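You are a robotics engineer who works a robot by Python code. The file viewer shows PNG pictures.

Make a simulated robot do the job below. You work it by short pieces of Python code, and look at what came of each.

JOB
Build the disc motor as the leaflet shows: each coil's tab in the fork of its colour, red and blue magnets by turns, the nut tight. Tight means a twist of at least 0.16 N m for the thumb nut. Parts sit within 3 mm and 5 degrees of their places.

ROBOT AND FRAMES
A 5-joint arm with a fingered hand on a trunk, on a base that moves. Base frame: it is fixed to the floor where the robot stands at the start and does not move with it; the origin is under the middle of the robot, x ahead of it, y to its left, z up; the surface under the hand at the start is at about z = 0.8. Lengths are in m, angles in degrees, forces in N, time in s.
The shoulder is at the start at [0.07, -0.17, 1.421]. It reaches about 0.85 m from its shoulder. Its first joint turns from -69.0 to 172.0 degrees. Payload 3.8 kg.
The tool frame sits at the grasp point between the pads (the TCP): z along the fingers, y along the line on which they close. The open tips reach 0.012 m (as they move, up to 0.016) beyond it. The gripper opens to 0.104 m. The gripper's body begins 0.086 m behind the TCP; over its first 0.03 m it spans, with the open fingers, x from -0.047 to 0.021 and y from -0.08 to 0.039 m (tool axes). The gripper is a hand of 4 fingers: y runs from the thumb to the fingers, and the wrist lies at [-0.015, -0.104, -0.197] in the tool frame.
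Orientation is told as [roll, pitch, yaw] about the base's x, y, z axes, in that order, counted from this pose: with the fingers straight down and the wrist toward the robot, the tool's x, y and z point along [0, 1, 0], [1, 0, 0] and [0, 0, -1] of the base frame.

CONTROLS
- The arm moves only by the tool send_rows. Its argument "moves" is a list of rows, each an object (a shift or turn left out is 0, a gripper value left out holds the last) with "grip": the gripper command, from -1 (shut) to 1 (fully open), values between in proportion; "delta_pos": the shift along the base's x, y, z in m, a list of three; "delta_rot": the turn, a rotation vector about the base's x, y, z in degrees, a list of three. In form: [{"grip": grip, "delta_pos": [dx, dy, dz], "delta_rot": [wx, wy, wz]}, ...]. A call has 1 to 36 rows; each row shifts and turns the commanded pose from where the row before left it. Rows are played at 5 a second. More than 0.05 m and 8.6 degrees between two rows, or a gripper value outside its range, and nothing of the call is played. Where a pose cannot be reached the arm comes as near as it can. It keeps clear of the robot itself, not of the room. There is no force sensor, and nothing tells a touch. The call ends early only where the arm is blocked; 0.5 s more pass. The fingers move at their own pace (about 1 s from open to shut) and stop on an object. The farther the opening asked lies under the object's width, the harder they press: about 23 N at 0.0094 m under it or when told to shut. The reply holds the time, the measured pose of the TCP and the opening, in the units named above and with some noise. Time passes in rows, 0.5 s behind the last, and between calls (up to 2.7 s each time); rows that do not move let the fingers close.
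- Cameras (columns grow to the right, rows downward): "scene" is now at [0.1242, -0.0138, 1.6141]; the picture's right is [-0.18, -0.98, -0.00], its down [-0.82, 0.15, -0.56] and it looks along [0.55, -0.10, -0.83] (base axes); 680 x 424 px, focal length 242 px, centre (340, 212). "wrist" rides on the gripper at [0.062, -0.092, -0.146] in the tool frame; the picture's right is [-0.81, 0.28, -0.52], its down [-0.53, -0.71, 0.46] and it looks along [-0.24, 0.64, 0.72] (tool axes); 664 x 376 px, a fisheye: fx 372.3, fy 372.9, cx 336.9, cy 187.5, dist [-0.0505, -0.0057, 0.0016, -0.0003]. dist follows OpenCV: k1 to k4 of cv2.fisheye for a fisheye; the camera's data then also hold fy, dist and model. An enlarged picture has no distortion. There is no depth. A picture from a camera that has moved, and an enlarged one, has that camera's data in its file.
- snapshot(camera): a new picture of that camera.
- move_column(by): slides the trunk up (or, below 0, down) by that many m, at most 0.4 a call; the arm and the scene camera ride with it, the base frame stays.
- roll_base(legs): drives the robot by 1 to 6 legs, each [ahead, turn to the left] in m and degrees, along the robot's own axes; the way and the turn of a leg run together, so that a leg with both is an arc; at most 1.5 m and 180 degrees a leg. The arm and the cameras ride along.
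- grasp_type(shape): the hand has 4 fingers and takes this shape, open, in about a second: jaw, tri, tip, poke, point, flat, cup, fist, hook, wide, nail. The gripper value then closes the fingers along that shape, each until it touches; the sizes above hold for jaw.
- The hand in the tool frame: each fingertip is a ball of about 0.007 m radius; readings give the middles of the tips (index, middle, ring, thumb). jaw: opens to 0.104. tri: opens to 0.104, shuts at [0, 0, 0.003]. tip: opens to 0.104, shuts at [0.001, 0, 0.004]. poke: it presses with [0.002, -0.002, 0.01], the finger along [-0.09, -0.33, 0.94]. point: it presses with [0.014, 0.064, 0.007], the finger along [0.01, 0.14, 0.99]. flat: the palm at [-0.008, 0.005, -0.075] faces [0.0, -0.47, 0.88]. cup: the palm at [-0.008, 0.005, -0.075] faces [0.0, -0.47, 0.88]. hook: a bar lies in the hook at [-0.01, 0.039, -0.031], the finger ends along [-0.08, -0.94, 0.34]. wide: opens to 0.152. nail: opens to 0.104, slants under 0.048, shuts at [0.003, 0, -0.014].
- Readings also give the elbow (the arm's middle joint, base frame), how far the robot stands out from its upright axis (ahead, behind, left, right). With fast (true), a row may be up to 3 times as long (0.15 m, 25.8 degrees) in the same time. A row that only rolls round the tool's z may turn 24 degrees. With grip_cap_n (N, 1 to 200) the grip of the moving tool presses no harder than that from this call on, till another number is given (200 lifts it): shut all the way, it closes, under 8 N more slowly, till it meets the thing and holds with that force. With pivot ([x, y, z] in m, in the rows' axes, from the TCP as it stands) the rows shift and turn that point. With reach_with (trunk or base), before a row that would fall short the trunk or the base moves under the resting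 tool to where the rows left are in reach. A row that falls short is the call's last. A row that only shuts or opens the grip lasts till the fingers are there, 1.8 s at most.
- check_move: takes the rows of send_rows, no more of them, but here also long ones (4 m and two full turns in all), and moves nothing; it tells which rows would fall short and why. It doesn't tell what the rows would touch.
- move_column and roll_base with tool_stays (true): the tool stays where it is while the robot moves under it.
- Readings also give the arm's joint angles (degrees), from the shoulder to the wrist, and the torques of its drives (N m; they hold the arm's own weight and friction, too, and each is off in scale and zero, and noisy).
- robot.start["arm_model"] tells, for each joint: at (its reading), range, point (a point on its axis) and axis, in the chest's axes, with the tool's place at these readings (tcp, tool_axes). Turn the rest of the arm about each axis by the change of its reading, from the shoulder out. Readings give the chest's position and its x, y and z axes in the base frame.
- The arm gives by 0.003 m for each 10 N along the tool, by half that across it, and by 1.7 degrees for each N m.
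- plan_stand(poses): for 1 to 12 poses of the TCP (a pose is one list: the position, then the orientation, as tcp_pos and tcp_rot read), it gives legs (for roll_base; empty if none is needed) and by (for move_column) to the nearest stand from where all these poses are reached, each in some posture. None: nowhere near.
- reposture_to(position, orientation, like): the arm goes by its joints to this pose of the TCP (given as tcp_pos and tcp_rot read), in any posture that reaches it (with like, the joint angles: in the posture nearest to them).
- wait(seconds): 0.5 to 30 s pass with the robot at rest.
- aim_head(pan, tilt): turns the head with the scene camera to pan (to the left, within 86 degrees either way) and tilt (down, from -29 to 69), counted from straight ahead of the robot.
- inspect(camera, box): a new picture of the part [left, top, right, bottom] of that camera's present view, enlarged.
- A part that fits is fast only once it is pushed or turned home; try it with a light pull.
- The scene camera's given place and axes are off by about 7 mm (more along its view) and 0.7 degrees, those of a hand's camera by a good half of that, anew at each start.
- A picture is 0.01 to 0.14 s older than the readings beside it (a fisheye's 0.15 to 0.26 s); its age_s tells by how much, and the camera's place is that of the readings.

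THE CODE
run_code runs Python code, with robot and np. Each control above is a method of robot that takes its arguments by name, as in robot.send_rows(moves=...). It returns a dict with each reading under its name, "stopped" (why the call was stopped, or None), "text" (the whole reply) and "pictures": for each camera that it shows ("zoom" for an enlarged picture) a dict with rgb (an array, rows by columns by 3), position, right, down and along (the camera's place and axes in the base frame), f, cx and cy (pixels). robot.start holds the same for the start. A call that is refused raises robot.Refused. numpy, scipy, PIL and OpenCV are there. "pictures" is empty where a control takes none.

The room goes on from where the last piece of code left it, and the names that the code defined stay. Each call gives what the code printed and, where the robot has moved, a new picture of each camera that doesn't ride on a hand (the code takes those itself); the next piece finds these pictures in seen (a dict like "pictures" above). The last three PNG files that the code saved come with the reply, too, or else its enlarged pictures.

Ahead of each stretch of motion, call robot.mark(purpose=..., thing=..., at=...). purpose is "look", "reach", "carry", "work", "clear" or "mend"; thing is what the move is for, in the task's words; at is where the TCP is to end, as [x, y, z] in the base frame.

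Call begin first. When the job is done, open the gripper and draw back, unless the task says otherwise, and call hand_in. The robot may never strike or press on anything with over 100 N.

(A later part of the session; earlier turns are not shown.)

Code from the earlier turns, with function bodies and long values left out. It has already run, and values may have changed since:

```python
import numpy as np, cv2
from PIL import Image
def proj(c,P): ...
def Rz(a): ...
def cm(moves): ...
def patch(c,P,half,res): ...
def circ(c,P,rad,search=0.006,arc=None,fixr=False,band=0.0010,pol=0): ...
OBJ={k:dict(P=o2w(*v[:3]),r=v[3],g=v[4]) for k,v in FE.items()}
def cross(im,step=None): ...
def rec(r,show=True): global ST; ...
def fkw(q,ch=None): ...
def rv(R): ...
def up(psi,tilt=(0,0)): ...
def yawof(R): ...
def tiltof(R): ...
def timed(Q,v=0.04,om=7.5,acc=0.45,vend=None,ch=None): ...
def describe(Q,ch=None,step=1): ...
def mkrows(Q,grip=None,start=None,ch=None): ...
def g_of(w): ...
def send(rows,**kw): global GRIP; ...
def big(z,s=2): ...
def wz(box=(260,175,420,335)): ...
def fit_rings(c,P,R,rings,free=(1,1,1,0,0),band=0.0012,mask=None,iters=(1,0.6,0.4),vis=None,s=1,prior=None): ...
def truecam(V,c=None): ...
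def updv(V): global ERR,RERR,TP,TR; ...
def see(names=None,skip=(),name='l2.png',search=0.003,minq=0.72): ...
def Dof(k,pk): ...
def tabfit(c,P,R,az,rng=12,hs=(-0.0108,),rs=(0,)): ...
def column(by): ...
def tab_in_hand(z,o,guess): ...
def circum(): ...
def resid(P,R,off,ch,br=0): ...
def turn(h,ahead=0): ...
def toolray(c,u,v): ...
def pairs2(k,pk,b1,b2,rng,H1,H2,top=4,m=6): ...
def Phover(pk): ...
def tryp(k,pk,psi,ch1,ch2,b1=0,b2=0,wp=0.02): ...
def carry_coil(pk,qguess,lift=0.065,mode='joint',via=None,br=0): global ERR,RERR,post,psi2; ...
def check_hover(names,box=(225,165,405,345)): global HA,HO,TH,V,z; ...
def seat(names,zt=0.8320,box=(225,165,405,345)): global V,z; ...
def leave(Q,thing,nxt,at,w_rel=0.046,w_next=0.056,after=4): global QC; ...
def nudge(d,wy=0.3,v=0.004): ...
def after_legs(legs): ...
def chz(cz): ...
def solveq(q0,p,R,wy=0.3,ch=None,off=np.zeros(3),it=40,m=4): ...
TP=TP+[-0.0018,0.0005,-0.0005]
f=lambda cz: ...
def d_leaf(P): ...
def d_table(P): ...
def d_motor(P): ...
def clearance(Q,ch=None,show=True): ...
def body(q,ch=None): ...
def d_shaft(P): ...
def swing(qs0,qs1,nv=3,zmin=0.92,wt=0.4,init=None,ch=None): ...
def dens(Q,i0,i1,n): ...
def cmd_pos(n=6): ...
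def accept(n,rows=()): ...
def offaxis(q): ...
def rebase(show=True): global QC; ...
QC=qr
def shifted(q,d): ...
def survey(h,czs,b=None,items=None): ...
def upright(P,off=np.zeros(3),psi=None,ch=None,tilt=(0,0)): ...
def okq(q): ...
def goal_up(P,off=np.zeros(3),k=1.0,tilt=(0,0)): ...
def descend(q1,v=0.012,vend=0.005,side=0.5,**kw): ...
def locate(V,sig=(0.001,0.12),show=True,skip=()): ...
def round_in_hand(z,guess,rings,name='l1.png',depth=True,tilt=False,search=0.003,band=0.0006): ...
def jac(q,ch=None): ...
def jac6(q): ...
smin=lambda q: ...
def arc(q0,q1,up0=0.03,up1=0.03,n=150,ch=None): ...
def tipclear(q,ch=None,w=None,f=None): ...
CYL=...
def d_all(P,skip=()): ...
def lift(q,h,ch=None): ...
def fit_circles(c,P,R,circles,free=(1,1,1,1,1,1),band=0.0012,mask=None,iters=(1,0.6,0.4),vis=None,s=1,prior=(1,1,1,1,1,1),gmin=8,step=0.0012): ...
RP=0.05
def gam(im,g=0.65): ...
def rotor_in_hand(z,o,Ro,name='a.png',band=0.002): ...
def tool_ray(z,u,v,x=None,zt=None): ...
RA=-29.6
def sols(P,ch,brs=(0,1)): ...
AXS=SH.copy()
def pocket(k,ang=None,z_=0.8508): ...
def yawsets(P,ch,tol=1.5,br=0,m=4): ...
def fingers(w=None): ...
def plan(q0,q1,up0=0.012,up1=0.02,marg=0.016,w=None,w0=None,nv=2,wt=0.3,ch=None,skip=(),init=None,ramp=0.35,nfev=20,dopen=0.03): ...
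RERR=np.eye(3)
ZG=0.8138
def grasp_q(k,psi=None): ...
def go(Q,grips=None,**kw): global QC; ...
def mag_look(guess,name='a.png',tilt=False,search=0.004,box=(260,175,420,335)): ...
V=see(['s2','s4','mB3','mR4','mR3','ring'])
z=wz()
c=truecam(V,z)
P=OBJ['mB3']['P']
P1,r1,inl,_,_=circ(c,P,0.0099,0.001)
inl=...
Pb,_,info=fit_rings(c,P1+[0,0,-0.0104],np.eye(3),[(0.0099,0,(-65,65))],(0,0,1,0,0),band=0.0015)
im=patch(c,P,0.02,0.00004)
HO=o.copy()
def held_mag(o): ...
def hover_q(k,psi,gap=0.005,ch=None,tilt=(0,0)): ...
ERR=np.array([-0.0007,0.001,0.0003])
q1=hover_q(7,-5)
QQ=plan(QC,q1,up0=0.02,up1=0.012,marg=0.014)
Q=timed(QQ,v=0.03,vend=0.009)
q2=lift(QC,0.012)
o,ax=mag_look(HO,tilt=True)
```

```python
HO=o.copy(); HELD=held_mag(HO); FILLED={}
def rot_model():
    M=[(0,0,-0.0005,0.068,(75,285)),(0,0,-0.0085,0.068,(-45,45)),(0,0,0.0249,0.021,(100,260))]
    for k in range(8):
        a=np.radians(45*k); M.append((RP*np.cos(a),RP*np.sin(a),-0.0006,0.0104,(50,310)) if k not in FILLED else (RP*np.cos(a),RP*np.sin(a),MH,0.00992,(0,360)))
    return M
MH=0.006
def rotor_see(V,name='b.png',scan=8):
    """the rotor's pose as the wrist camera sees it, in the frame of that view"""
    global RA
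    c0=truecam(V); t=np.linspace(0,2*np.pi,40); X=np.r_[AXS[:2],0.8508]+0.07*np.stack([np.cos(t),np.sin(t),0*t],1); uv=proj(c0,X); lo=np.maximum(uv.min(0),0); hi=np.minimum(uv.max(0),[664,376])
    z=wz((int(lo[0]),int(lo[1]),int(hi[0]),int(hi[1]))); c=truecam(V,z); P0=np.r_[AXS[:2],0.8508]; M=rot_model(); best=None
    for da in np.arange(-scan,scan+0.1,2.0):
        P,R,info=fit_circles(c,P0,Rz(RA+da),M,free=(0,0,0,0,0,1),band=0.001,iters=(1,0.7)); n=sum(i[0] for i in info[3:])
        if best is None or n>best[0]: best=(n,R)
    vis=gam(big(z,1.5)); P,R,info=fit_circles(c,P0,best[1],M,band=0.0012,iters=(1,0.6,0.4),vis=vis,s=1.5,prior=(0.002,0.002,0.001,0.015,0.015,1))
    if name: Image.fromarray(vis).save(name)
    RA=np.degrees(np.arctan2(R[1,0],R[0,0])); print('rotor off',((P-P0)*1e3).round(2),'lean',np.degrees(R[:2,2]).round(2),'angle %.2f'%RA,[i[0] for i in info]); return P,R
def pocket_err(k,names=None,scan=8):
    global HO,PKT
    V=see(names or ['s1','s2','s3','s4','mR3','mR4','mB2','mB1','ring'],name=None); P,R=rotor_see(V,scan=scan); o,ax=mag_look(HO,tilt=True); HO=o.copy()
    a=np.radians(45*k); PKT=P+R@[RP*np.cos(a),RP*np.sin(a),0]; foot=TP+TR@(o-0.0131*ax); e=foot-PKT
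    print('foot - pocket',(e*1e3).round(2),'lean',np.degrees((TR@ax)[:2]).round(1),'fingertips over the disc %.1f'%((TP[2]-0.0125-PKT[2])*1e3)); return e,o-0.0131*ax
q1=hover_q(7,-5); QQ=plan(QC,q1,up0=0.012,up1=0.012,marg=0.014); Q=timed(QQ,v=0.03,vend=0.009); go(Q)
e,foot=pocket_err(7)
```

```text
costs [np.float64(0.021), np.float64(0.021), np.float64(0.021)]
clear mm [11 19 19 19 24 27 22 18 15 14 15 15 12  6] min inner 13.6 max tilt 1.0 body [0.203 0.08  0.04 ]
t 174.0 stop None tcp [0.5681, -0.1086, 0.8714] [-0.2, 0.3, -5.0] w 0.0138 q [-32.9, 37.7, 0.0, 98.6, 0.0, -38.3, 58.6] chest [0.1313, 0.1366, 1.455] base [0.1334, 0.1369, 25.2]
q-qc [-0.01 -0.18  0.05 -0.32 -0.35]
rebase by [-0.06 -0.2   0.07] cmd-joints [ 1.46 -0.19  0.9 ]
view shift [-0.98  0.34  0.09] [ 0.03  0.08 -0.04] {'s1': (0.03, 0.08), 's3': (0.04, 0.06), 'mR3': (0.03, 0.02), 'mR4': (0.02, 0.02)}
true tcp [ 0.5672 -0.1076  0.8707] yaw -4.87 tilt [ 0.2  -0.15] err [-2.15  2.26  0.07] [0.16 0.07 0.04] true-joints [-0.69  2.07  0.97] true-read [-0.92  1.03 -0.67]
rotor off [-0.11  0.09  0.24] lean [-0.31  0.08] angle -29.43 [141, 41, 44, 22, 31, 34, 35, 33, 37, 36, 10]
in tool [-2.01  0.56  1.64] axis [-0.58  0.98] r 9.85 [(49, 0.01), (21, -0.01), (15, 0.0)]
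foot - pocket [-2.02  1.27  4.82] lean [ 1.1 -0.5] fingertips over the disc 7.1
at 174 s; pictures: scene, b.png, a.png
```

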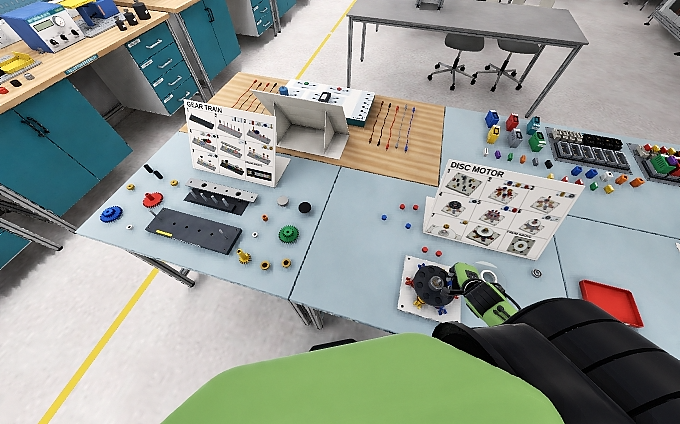

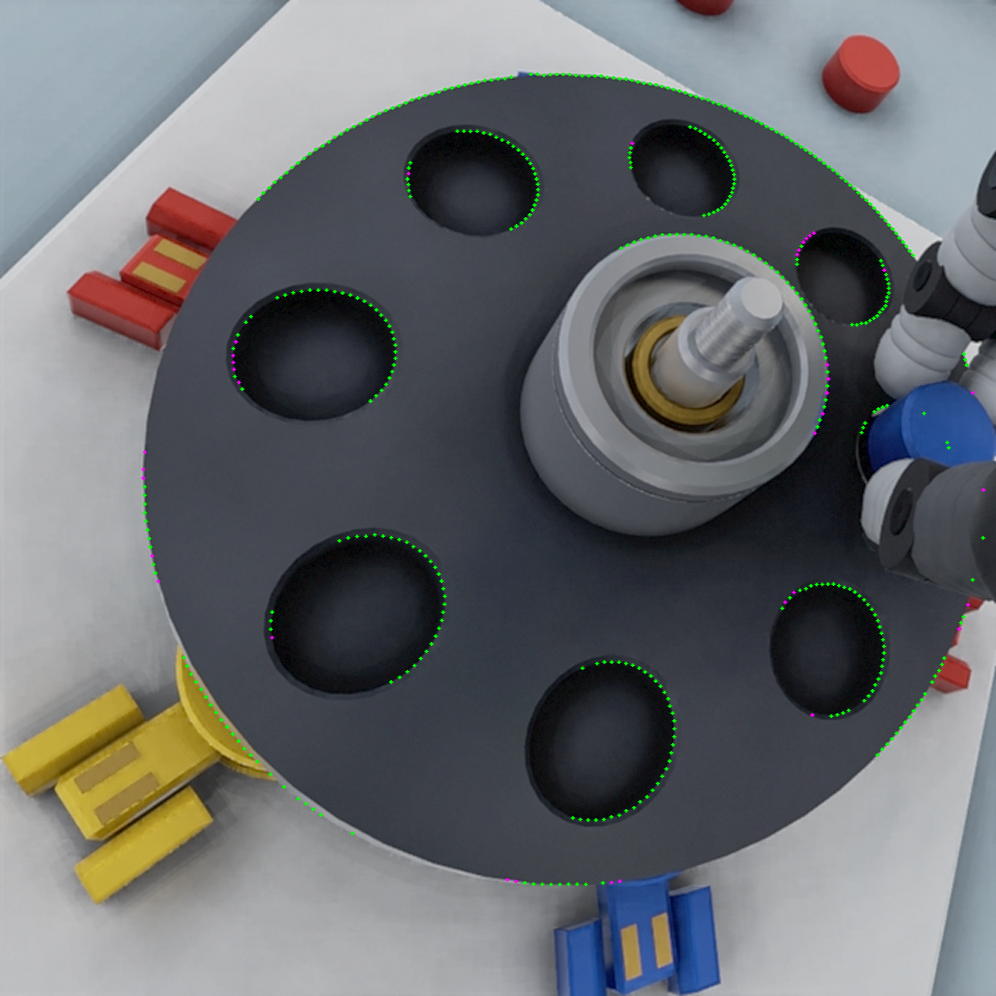

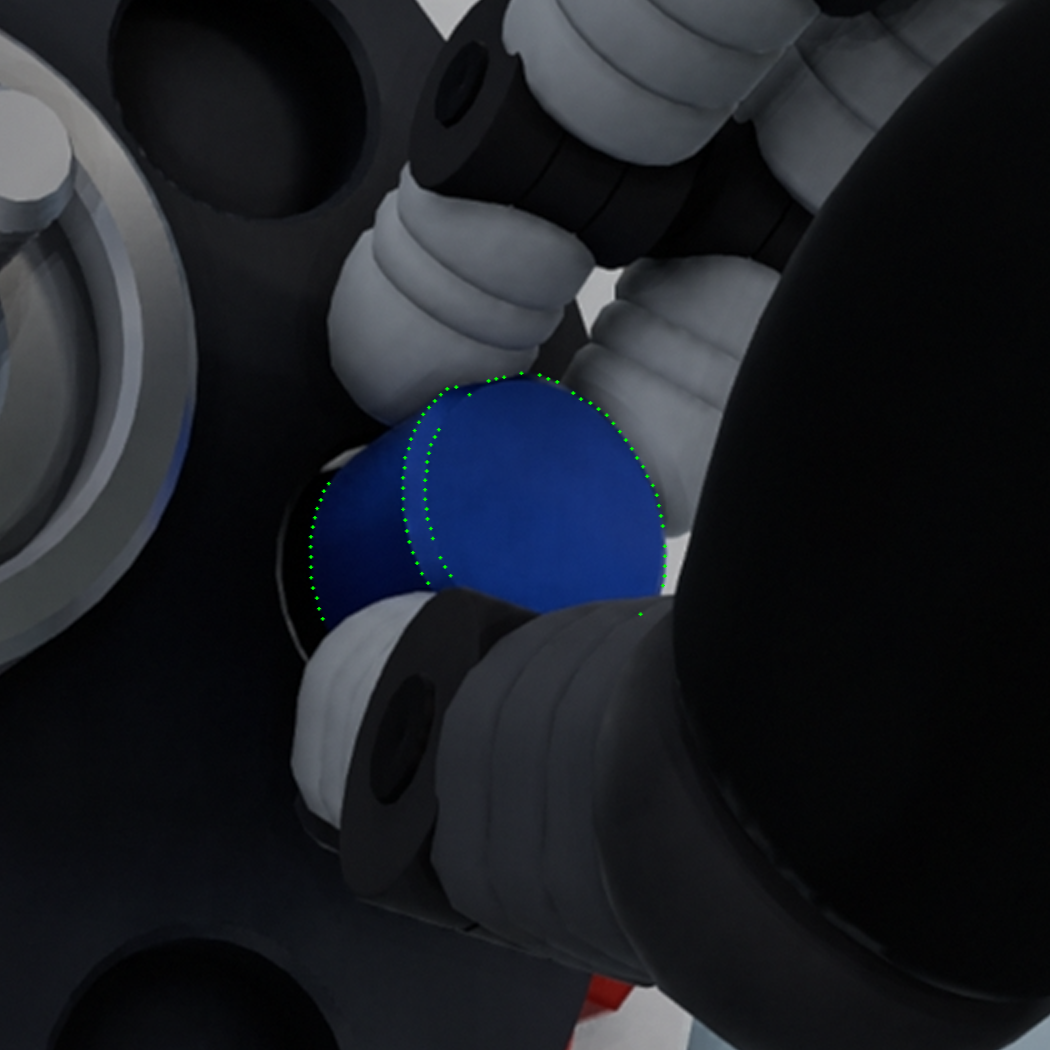

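```python
def fix_depth(o,zt):
    cam=np.array([0.062,-0.092,-0.146]); return cam+(o-cam)*(zt-cam[2])/(o[2]-cam[2])
def put(e,k=0.85,tip=0.0005,side=0.3):
    dz=-(TP[2]-0.0125-PKT[2]-tip); p,R=fkw(QC); q=QC
    for _ in range(3): q,r_=solveq(q,p+[-k*e[0],-k*e[1],dz],up(yawof(fkw(q)[1]),tiltof(R)),0.05)
    print('shift',(np.array([-k*e[0],-k*e[1],dz])*1e3).round(2),r_.round(2)); descend(q,v=0.004,vend=0.003,side=side); print(ST['joint torques'])
d=fix_depth(HO,0.0023)-HO; e2=e+TR@d; print(e2*1e3); print(ST['joint torques'])
put(e2); e,foot=pocket_err(7,scan=4)
```

```text
[-1.63132167  0.94912189  4.15766125]
[1.21, 6.81, -0.7, 3.56, 0.09, 0.52, -0.06]
shift [ 1.39 -0.81 -6.55] [ 0. -0.  0.  0.  0. -0.]
t 175.3 stop None tcp [0.5716, -0.1092, 0.8653] [-0.2, 0.2, -5.0] w 0.0138 q [-31.8, 36.8, 0.0, 96.9, 0.0, -37.4, 57.5] chest [0.1312, 0.1366, 1.455] base [0.1334, 0.1369, 25.2]
q-qc [ 0.11 -0.15 -0.02  0.03 -0.21]
rebase by [ 0.13  0.02 -0.11] cmd-joints [-0.15 -1.09  0.05]
[1.15, 6.27, -0.73, 3.88, 0.11, 0.37, -0.06]
view shift [-1.25  0.54 -0.46] [ 0.04  0.11 -0.02] {'s1': (0.04, 0.08), 's3': (0.02, 0.07), 'mR3': (0.04, 0.02), 'mR4': (0.03, 0.02)}
true tcp [ 0.5689 -0.1082  0.8649] yaw -4.90 tilt [ 0.11 -0.11] err [-1.83  2.38  0.89] [ 0.15  0.03 -0.  ] true-joints [-1.98  1.29  0.94] true-read [-2.68  0.95 -0.41]
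rotor off [-0.19  0.08  0.28] lean [-0.31  0.12] angle -29.48 [156, 35, 39, 22, 29, 34, 33, 29, 35, 36, 9]
in tool [-2.16  0.8   2.02] axis [-0.36  0.85] r 9.82 [(47, 0.0), (23, -0.0), (13, 0.0)]
foot - pocket [ 0.14  0.4  -1.47] lean [ 0.9 -0.3] fingertips over the disc 1.1
at 175 s; pictures: scene, b.png, a.png
```

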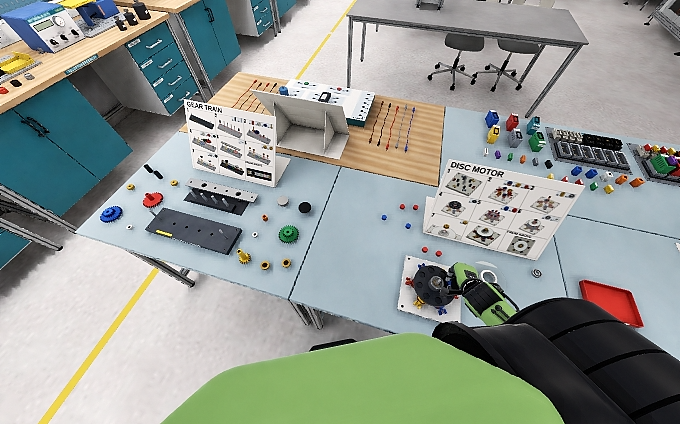

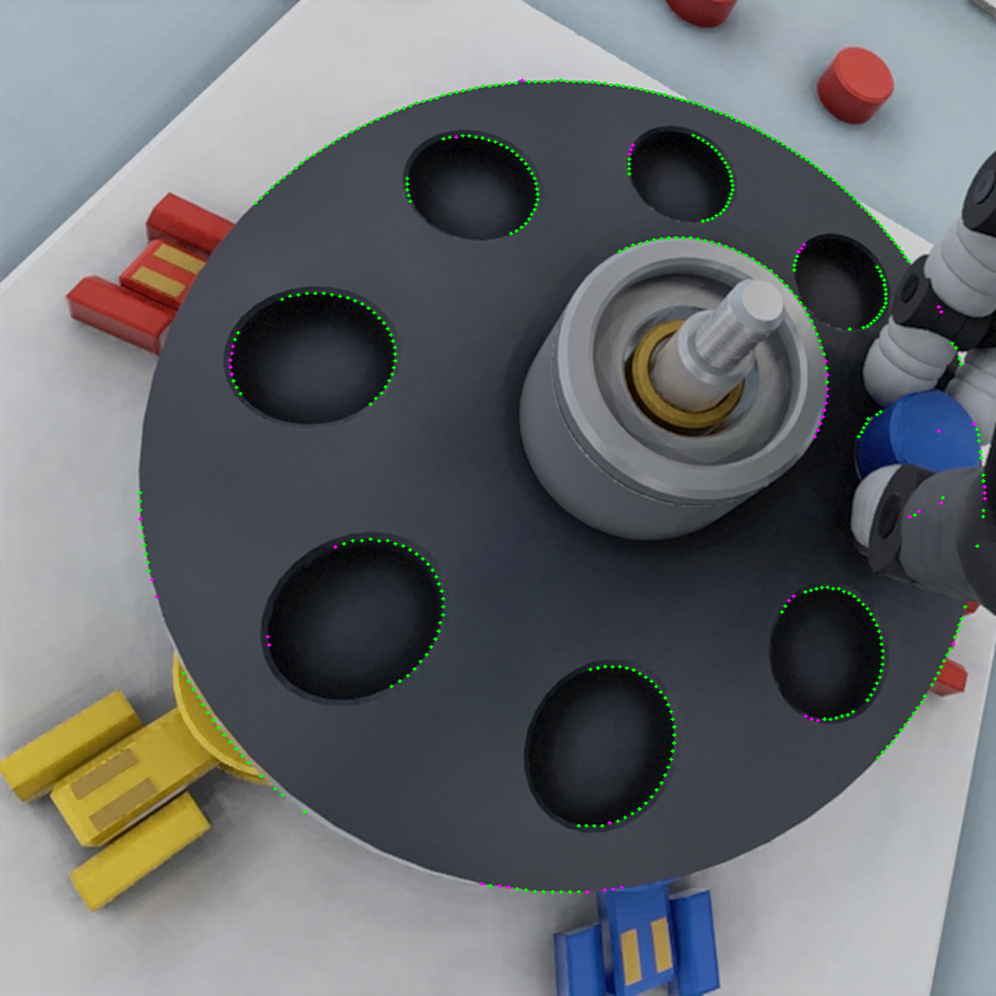

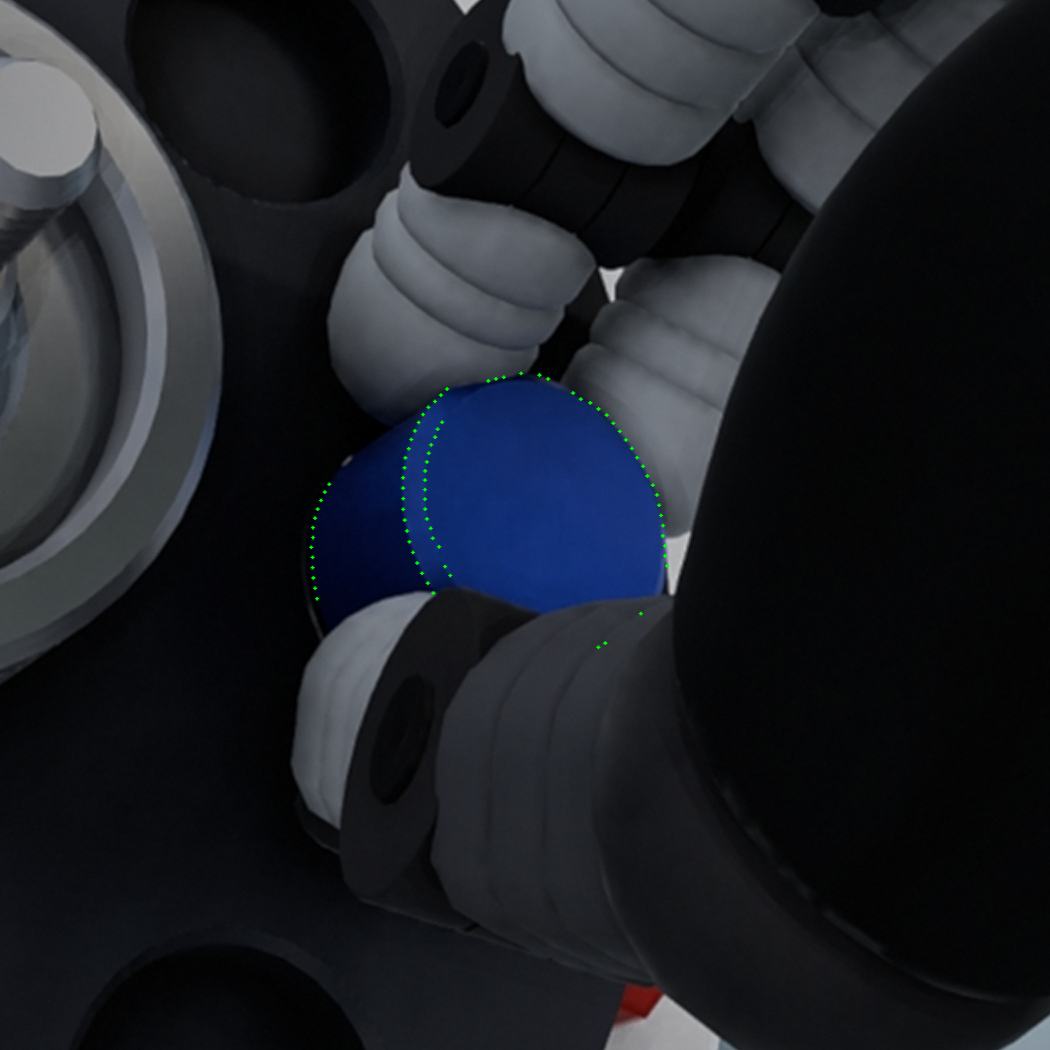

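```python
robot.mark(purpose='clear',thing='blue magnet',at=[0.57,-0.11,0.88]); send([{'grip':g_of(0.024)}]); HELD=[]
V=see(['s1','s2','s3','s4','mR3','mR4','mB2','mB1','ring'],name=None); P,R=rotor_see(V,scan=4)
z=wz(); c=truecam(V,z); a=np.radians(45*7); PKT=P+R@[RP*np.cos(a),RP*np.sin(a),0]
for h in (0.005,0.006,0.007):
    P1,r1,inl,_,_=circ(c,PKT+[0,0,h],0.00992,0.003); print(h,((P1-PKT)*1e3).round(2),round(r1*1e3,2),inl)
Image.fromarray(gam(big(z))[150:1200,100:1150]).save('a.png')
```

```text
t 176.5 stop None tcp [0.5715, -0.1092, 0.8654] [-0.2, 0.2, -5.0] w 0.021 q [-31.9, 36.8, 0.0, 97.0, 0.0, -37.4, 57.5] chest [0.1312, 0.1367, 1.455] base [0.1334, 0.1369, 25.2]
view shift [-0.36  0.76 -1.14] [ 0.03  0.08 -0.01] {'s1': (0.01, 0.08), 's3': (0.02, 0.07), 'mR3': (0.05, 0.02), 'mR4': (0.02, 0.02)}
true tcp [ 0.5697 -0.108   0.8645] yaw -4.91 tilt [ 0.09 -0.13] err [-1.05  2.59  0.4 ] [ 0.14  0.02 -0.01] true-joints [-0.52  1.28  0.39] true-read [-1.76  1.21 -0.94]
rotor off [-0.18  0.16  0.24] lean [-0.25 -0.07] angle -29.65 [158, 29, 42, 11, 27, 35, 33, 30, 36, 31, 8]
0.005 [ 1.32 -0.47  5.  ] 10.1 0.7777777777777778
0.006 [0.75 0.01 6.  ] 10.03 0.7666666666666667
0.007 [0.2  0.47 7.  ] 9.97 0.7777777777777778
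at 177 s; pictures: scene, b.png, a.png
```

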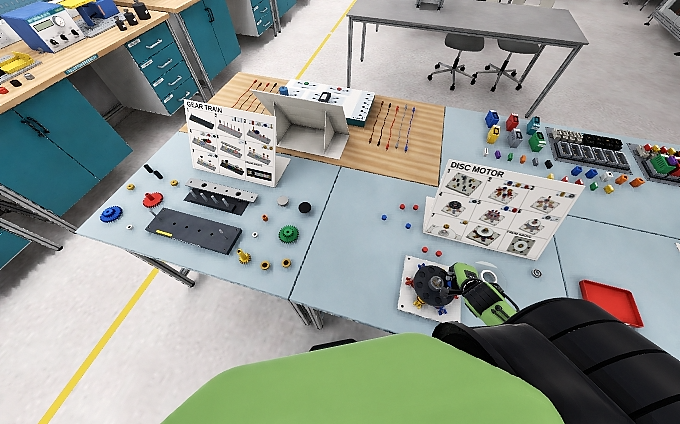

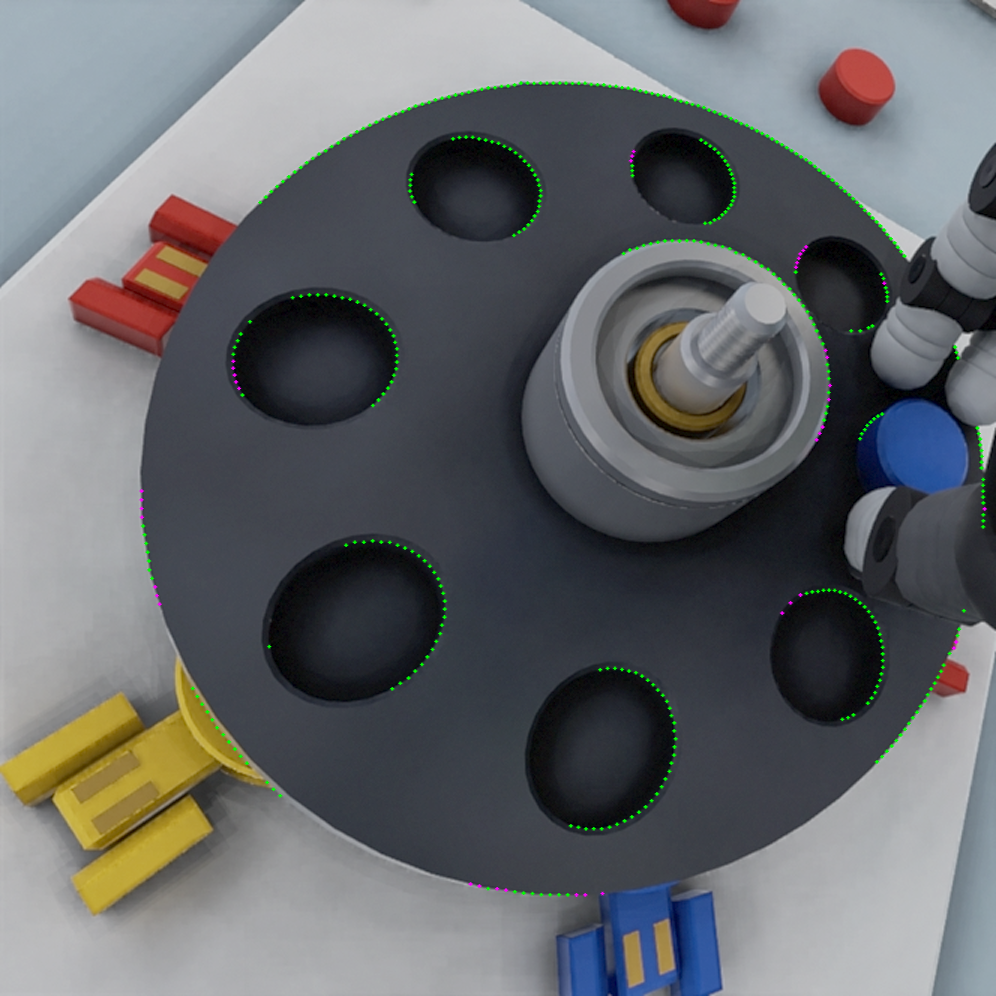

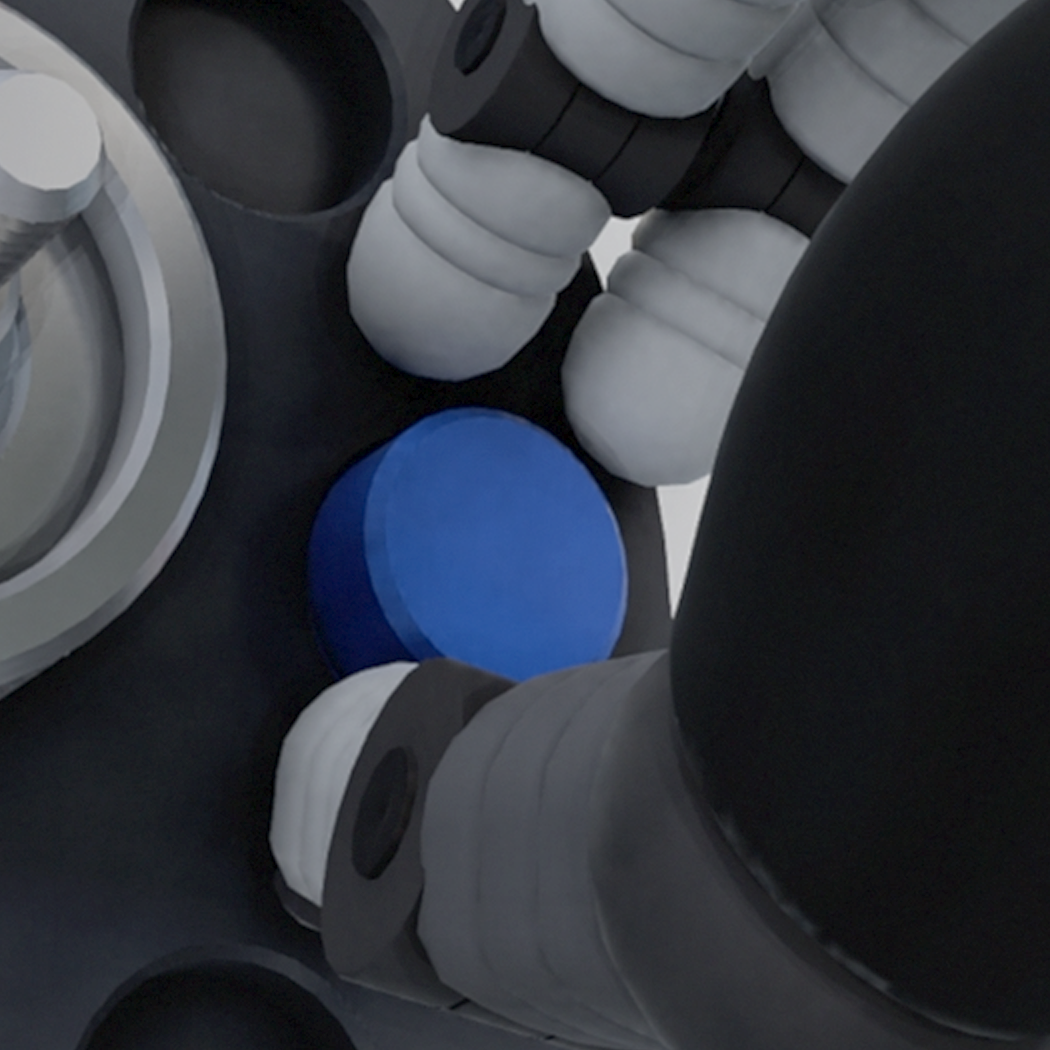

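```python
MH=0.007
def upd_cyl():
    for k in FILLED: CYL['k%d'%k]=[*pocket(k)[:2],0.01,0.859]
FILLED[7]='blue'; upd_cyl()
def left(): return [k for k in OBJ if OBJ[k]['g']=='mag' and k in CYL]
def reach_mag(k,psi,w=0.036,up0=0.02,run_=True,v=0.035,q1=None,**kw):
    global ERR,RERR,QP
    ERR=np.array([-0.0006,0.0012,0.0003]); RERR=np.eye(3); q1=grasp_q(k,psi) if q1 is None else q1
    QQ=plan(QC,q1,w=w,w0=0.024,up0=up0,up1=0.02,dopen=0.025,marg=0.014,**kw); QP=timed(QQ,v=v,vend=0.01); describe(QP,step=2)
    if run_: reach_go(k,w)
def reach_go(k,w=0.036):
    global V,o,ax
    robot.mark(purpose='reach',thing=('red' if k[1]=='R' else 'blue')+' magnet',at=[float(OBJ[k]['P'][0]),float(OBJ[k]['P'][1]),ZG]); go(QP,[(0.025,w)])
    V=see(['s1','s2','s3','s4']+left(),name=None); o,ax=mag_look(TR.T@(OBJ[k]['P']-TP)); print('map says',(TR.T@(OBJ[k]['P']-TP)*1e3).round(2))
reach_mag('mR4',-15,run_=False)
```

```text
costs [np.float64(0.055), np.float64(0.066), np.float64(0.066)]
clear mm [ 1  7 11 14 18 20 20 26 34 36 31 20  9  2] min inner 9.8 max tilt 3.1 body [0.061 0.072 0.034]
0 [ 0.571 -0.111  0.864] yaw -4.9 [ 0.1 -0.3] [-32.  37.  97. -37.  58.]
2 [ 0.594 -0.105  0.883] yaw -7.3 [-1.1 -0.5] [-30.  38.  99. -42.  60.]
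4 [ 0.663 -0.095  0.88 ] yaw -13.2 [-3.  -0.1] [-16.  34.  90. -45.  56.]
6 [ 0.701 -0.088  0.85 ] yaw -16.5 [-1.6  0.3] [ -6.  29.  75. -42.  52.]
8 [ 0.7   -0.086  0.823] yaw -15.9 [-0.2 -0. ] [ -3.  27.  68. -38.  49.]
10 [ 0.699 -0.086  0.814] yaw -15.4 [0. 0.] [ -2.  26.  65. -36.  48.]
at 177 s; pictures: none, as the robot has not moved
```

```python
reach_go('mR4')
```

```text
t 179.0 stop None tcp [0.6986, -0.0856, 0.8143] [0.3, 0.1, -15.9] w 0.0359 q [-2.0, 26.5, 0.0, 65.1, 0.0, -36.2, 48.4] chest [0.1314, 0.1368, 1.455] base [0.1334, 0.1369, 25.2]
q-qc [-0.34  0.02  0.51 -0.3   0.6 ]
rebase by [-0.22 -0.21  0.1 ] cmd-joints [ 1.53 -0.64 -0.17]
view shift [-0.28  0.34 -1.41] [-0.    0.07 -0.04] {'s1': (0.06, 0.1), 'mR3': (0.03, 0.03), 'mR4': (0.06, -0.01), 'mB2': (0.03, 0.05)}
true tcp [ 0.6973 -0.0845  0.8144] yaw -15.75 tilt [0.19 0.35] err [-1.76  1.83  0.92] [0.18 0.08 0.05] true-joints [-0.23  1.19  0.75] true-read [-1.28  1.09  0.12]
in tool [-0.12  1.42  3.43] axis [ 0. -0.] r 9.93 [(90, 0.02), (46, 0.04), (33, -0.05)]
map says [-0.14  1.4   3.39]
at 179 s; pictures: scene, a.png
```

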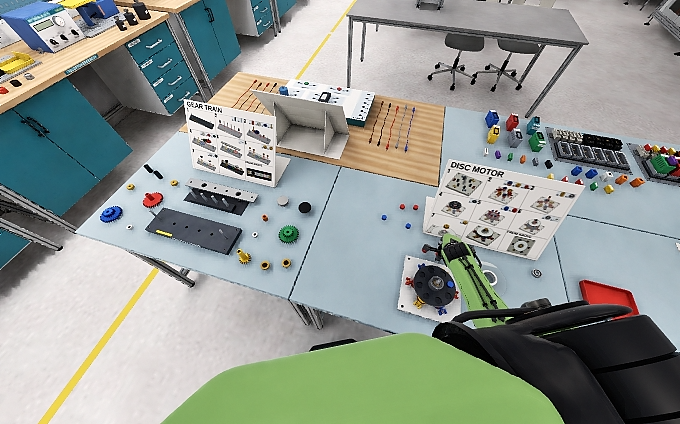

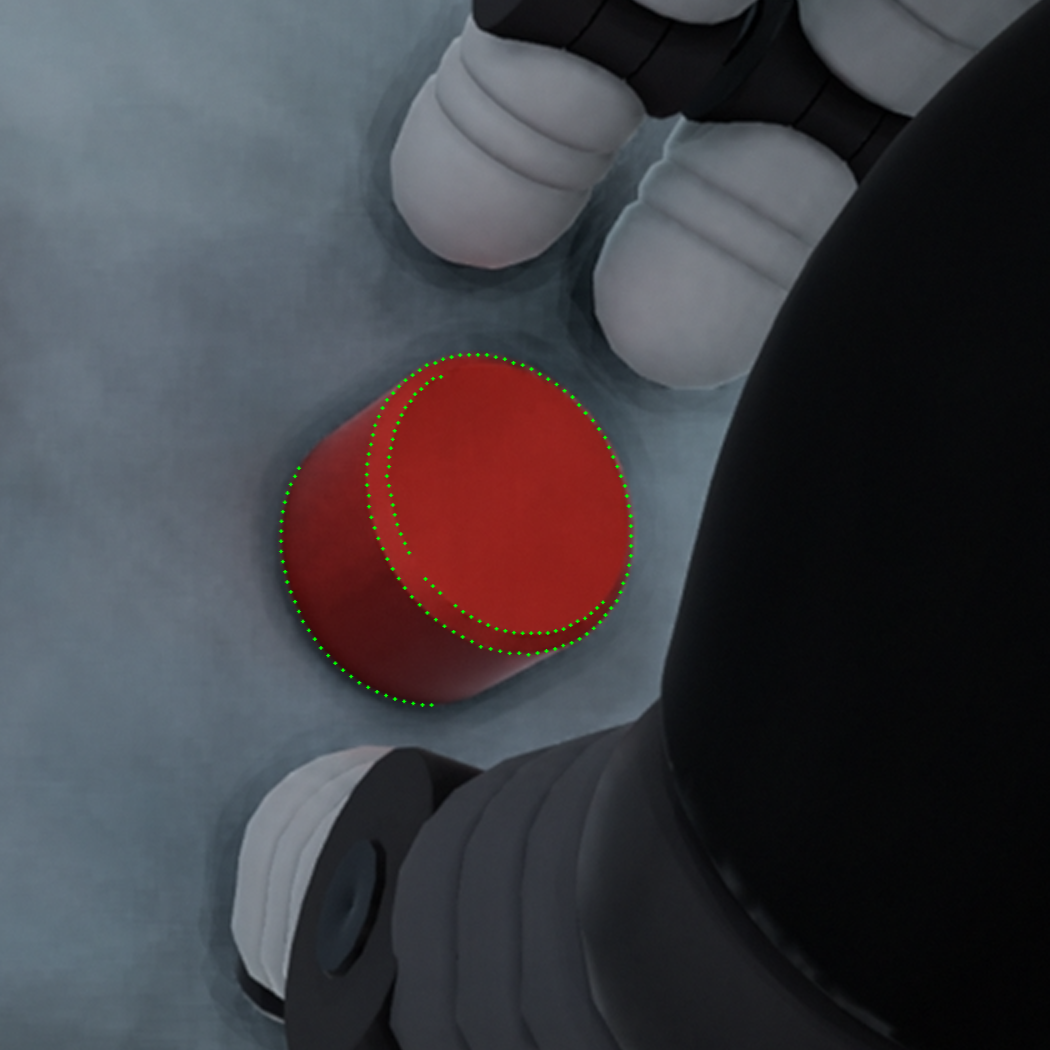

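```python
def grab(k,zt=0.0025,cap=10):
    global HO,HELD,QC,o,ax,ZT_
    dz=-(o[2]-zt)
    if abs(dz)>0.0005:
        q=solveq(QC,fkw(QC)[0]+[0,0,dz],fkw(QC)[1])[0]; rows=mkrows([QC,q],-1)+[{'grip':-1}]; send(rows,grip_cap_n=cap); QC=q; rebase()
    else: send([{'grip':-1}],grip_cap_n=cap)
    V=see(['s1','s2','s3','s4']+[m for m in left() if m!=k],name=None); ZT_=TP[2]-0.811
    o,ax=mag_look([-0.001,0.001,ZT_],tilt=True); print('depth by the map %.2f'%(ZT_*1e3),ST['fingertips']); HO=o.copy(); HELD=held_mag(HO); CYL.pop(k)
grab('mR4')
def fit_at(q,w):
    p,R=fkw(q); H=np.array(fingers(w)); X=p+ERR+H[:,:3]@R.T; return ((d_all(X,skip=('disc','coils','forks'))-H[:,3])*1e3).round(1)
ERR=np.array([-0.0012,0.0018,0.0003]); RERR=np.eye(3)
for psi in (4,2,0):
    q,e_=solveq(upright(pocket(6,z_=0.862)-ERR,HO,psi=4),pocket(6,z_=0.862)-ERR,up(psi),5,None,HO); print(psi,e_.round(1),q.round(0),fit_at(q,0.0138),fit_at(q,0.022))
```

```text
t 179.9 stop None tcp [0.698, -0.0857, 0.8129] [0.3, 0.1, -15.7] w 0.017 q [-1.8, 26.4, 0.0, 64.6, 0.0, -35.8, 48.3] chest [0.1312, 0.1368, 1.455] base [0.1334, 0.1369, 25.2]
rebase by [ 0.1  -0.06  0.  ] cmd-joints [ 1.22 -0.93  0.18]
view shift [ 0.6  -1.37 -0.61] [-0.04 -0.01 -0.07] {'s1': (0.03, 0.1), 'mR3': (0.06, 0.03), 'mB2': (0.02, 0.06)}
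true tcp [ 0.6979 -0.0847  0.813 ] yaw -15.71 tilt [0.05 0.34] err [-1.15  1.68  0.42] [0.06 0.01 0.06] true-joints [0.07 0.74 0.61] true-read [-0.11  1.    0.15]
in tool [0.01 0.93 2.14] axis [ 0.3  -0.54] r 9.95 [(84, 0.01), (46, 0.02), (21, -0.04)]
depth by the map 2.05 [[0.0089, 0.0142, 0.0034], [-0.0091, 0.0145, 0.0042], [-0.0246, -0.0072, -0.0548], [-0.0002, -0.0173, 0.0033]]
4 [-0.   0.   0.  -0.2 -0.1 -0. ] [-39.  38. 100. -30.  54.] [ 7.2  2.9  4.4 11.8 22.   6.9  3.9 15.  24.9 37.6 32.6 34.9 37.5 46.8
 62.1] [ 5.7  2.6  4.7 12.2 22.2  2.9  3.3 15.  25.3 37.7 35.7 38.1 40.8 48.9
 62.1]
2 [-0.   0.   0.  -0.6 -0.6 -0. ] [-39.  38. 100. -32.  55.] [ 7.5  3.7  5.2 12.4 23.1  7.3  3.8 14.7 25.1 38.8 32.2 34.3 36.8 46.2
 62.2] [ 6.2  3.7  5.7 12.9 23.3  3.2  3.  14.6 25.1 39.  35.2 37.5 40.  48.3
 62.2]
0 [-0.   0.   0.  -1.1 -1.  -0. ] [-38.  38. 100. -33.  57.] [ 7.8  4.6  6.2 13.1 24.3  7.7  3.7 14.4 24.7 40.  31.8 33.8 36.2 45.5
 62.3] [ 6.7  4.7  6.8 13.7 24.6  3.6  2.7 14.3 24.7 40.2 34.7 36.8 39.3 47.6
 62.3]
at 180 s; pictures: scene, a.png
```

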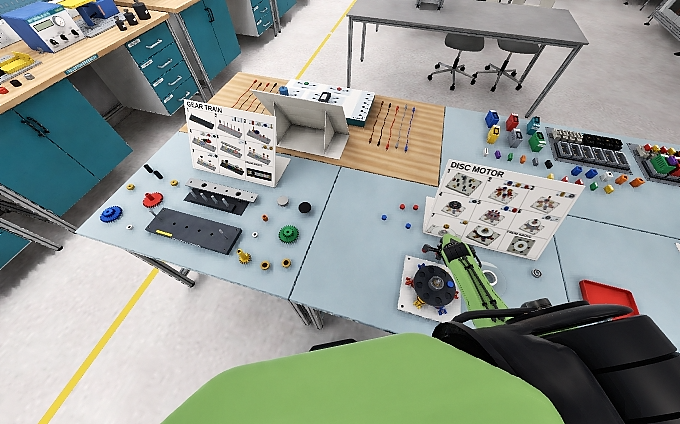

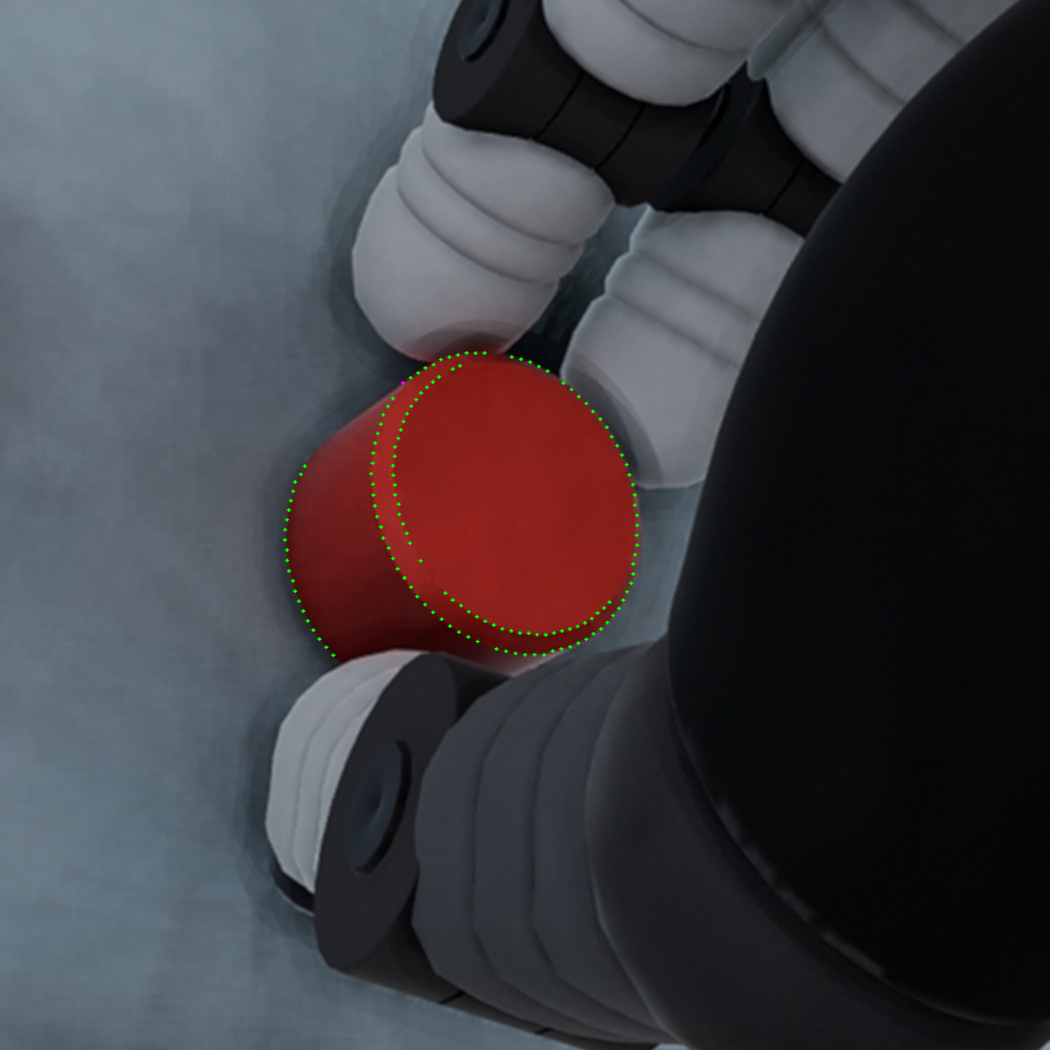

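```python
r_=robot.snapshot(camera='wrist'); print({k:v for k,v in r_.items() if k in('clock','gripper_width','fingertips')})
o,ax=mag_look([-0.001,0.001,ZT_],tilt=True); HO=o.copy(); HELD=held_mag(HO)
def hover2(k,psi,gap=0.005,ch=None,seed=None):
    P=pocket(k,z_=0.8508+0.013+gap)-ERR; q0=seed if seed is not None else upright(P,HO,psi=psi,ch=ch); q,e_=solveq(q0,P,up(psi),5,ch,HO); print('hover',q.round(0),e_.round(1)); return q
q1=hover2(6,2); QQ=plan(QC,q1,up0=0.02,up1=0.015,marg=0.014,w=0.0138); QP=timed(QQ,v=0.032,vend=0.008); describe(QP); print(cm(mkrows(QP)))
```

```text
{}
in tool [0.   0.94 2.16] axis [ 0.29 -0.54] r 9.95 [(84, -0.01), (47, 0.02), (21, -0.02)]
hover [-39.  39. 101. -33.  57.] [-0.   0.   0.  -0.6 -0.6 -0. ]
costs [np.float64(0.094), np.float64(0.094), np.float64(0.094)]
clear mm [-2 12 18 30 38 37 30 26 21 15 14 14 12  6] min inner 13.5 max tilt 4.7 body [0.06  0.068 0.038]
0 [ 0.699 -0.086  0.813] yaw -15.8 [0.  0.3] [ -2.  26.  64. -36.  48.]
1 [ 0.699 -0.087  0.82 ] yaw -16.1 [-0.2  0.3] [ -3.  27.  67. -37.  49.]
2 [ 0.699 -0.089  0.841] yaw -16.0 [-1.8  0.9] [ -5.  29.  73. -40.  52.]
3 [ 0.688 -0.099  0.866] yaw -14.0 [-4.2  1.2] [-12.  33.  82. -40.  55.]
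4 [ 0.663 -0.113  0.878] yaw -11.5 [-4.6 -0. ] [-18.  36.  88. -40.  57.]
5 [ 0.636 -0.123  0.884] yaw -8.8 [-3.8 -1.6] [-24.  39.  93. -40.  59.]
6 [ 0.606 -0.13   0.888] yaw -6.0 [-2.3 -2.7] [-30.  41.  97. -40.  60.]
7 [ 0.578 -0.13   0.889] yaw -3.1 [-0.7 -3.1] [-35.  43. 101. -39.  61.]
8 [ 0.558 -0.125  0.888] yaw -1.0 [ 0.3 -2.4] [-38.  43. 103. -38.  61.]
9 [ 0.545 -0.119  0.886] yaw 0.5 [ 0.8 -1.4] [-40.  43. 104. -36.  60.]
10 [ 0.537 -0.113  0.883] yaw 1.5 [ 0.9 -0.5] [-40.  42. 104. -35.  59.]
11 [ 0.533 -0.109  0.878] yaw 1.9 [0.9 0.1] [-40.  41. 103. -34.  58.]
12 [ 0.532 -0.108  0.873] yaw 2.0 [0.9 0.3] [-40.  40. 102. -33.  57.]
13 [ 0.532 -0.108  0.871] yaw 2.0 [0.8 0.3] [-39.  39. 101. -33.  57.]
every row is in reach
at 180 s; pictures: scene, a.png
```

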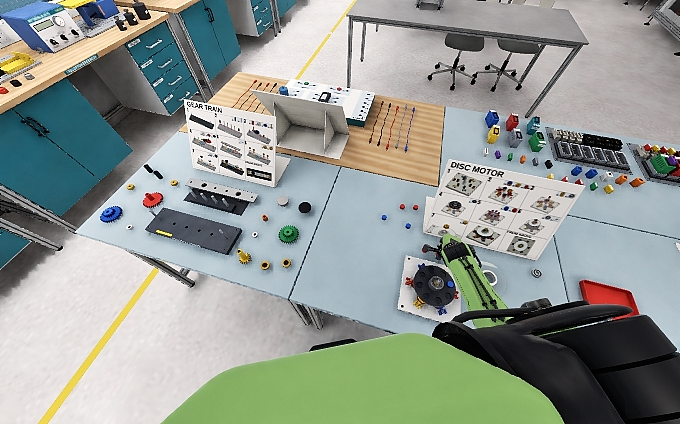

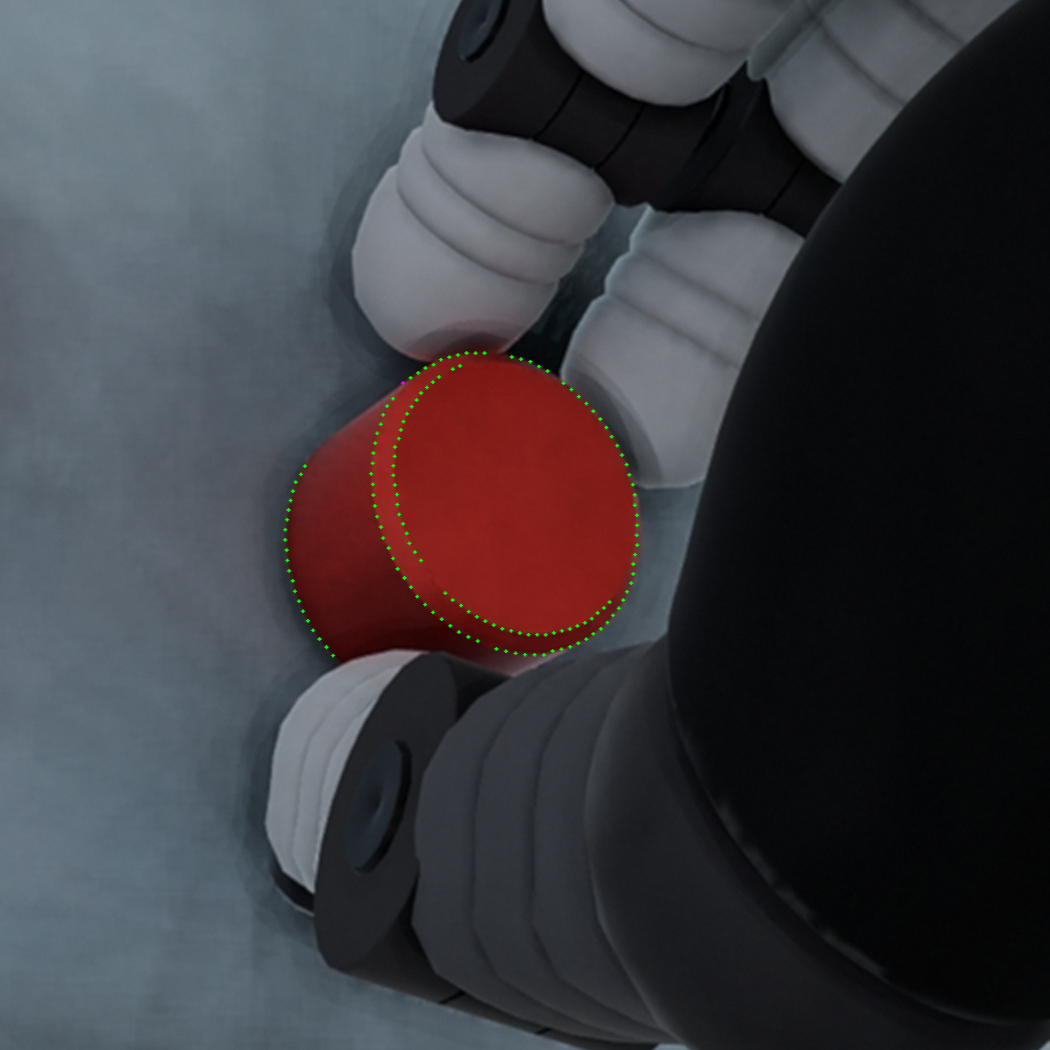

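```python
send([{'grip':-1}]); print(ST['fingertips'])
o,ax=mag_look([-0.001,0.001,ZT_],tilt=True); HO=o.copy(); HELD=held_mag(HO)
```

```text
t 180.6 stop None tcp [0.6978, -0.0861, 0.8126] [0.4, 0.1, -15.8] w 0.014 q [-1.8, 26.4, 0.0, 64.6, 0.0, -35.8, 48.3] chest [0.1314, 0.1367, 1.455] base [0.1334, 0.1369, 25.2]
[[0.0085, 0.0124, 0.0048], [-0.0088, 0.0117, 0.0033], [-0.0243, -0.0069, -0.0591], [0.0002, -0.0159, 0.003]]
in tool [-0.06 -0.08  1.89] axis [ 2.15 -0.75] r 10.13 [(61, 0.02), (20, -0.02), (18, -0.01)]
at 181 s; pictures: scene, a.png
```

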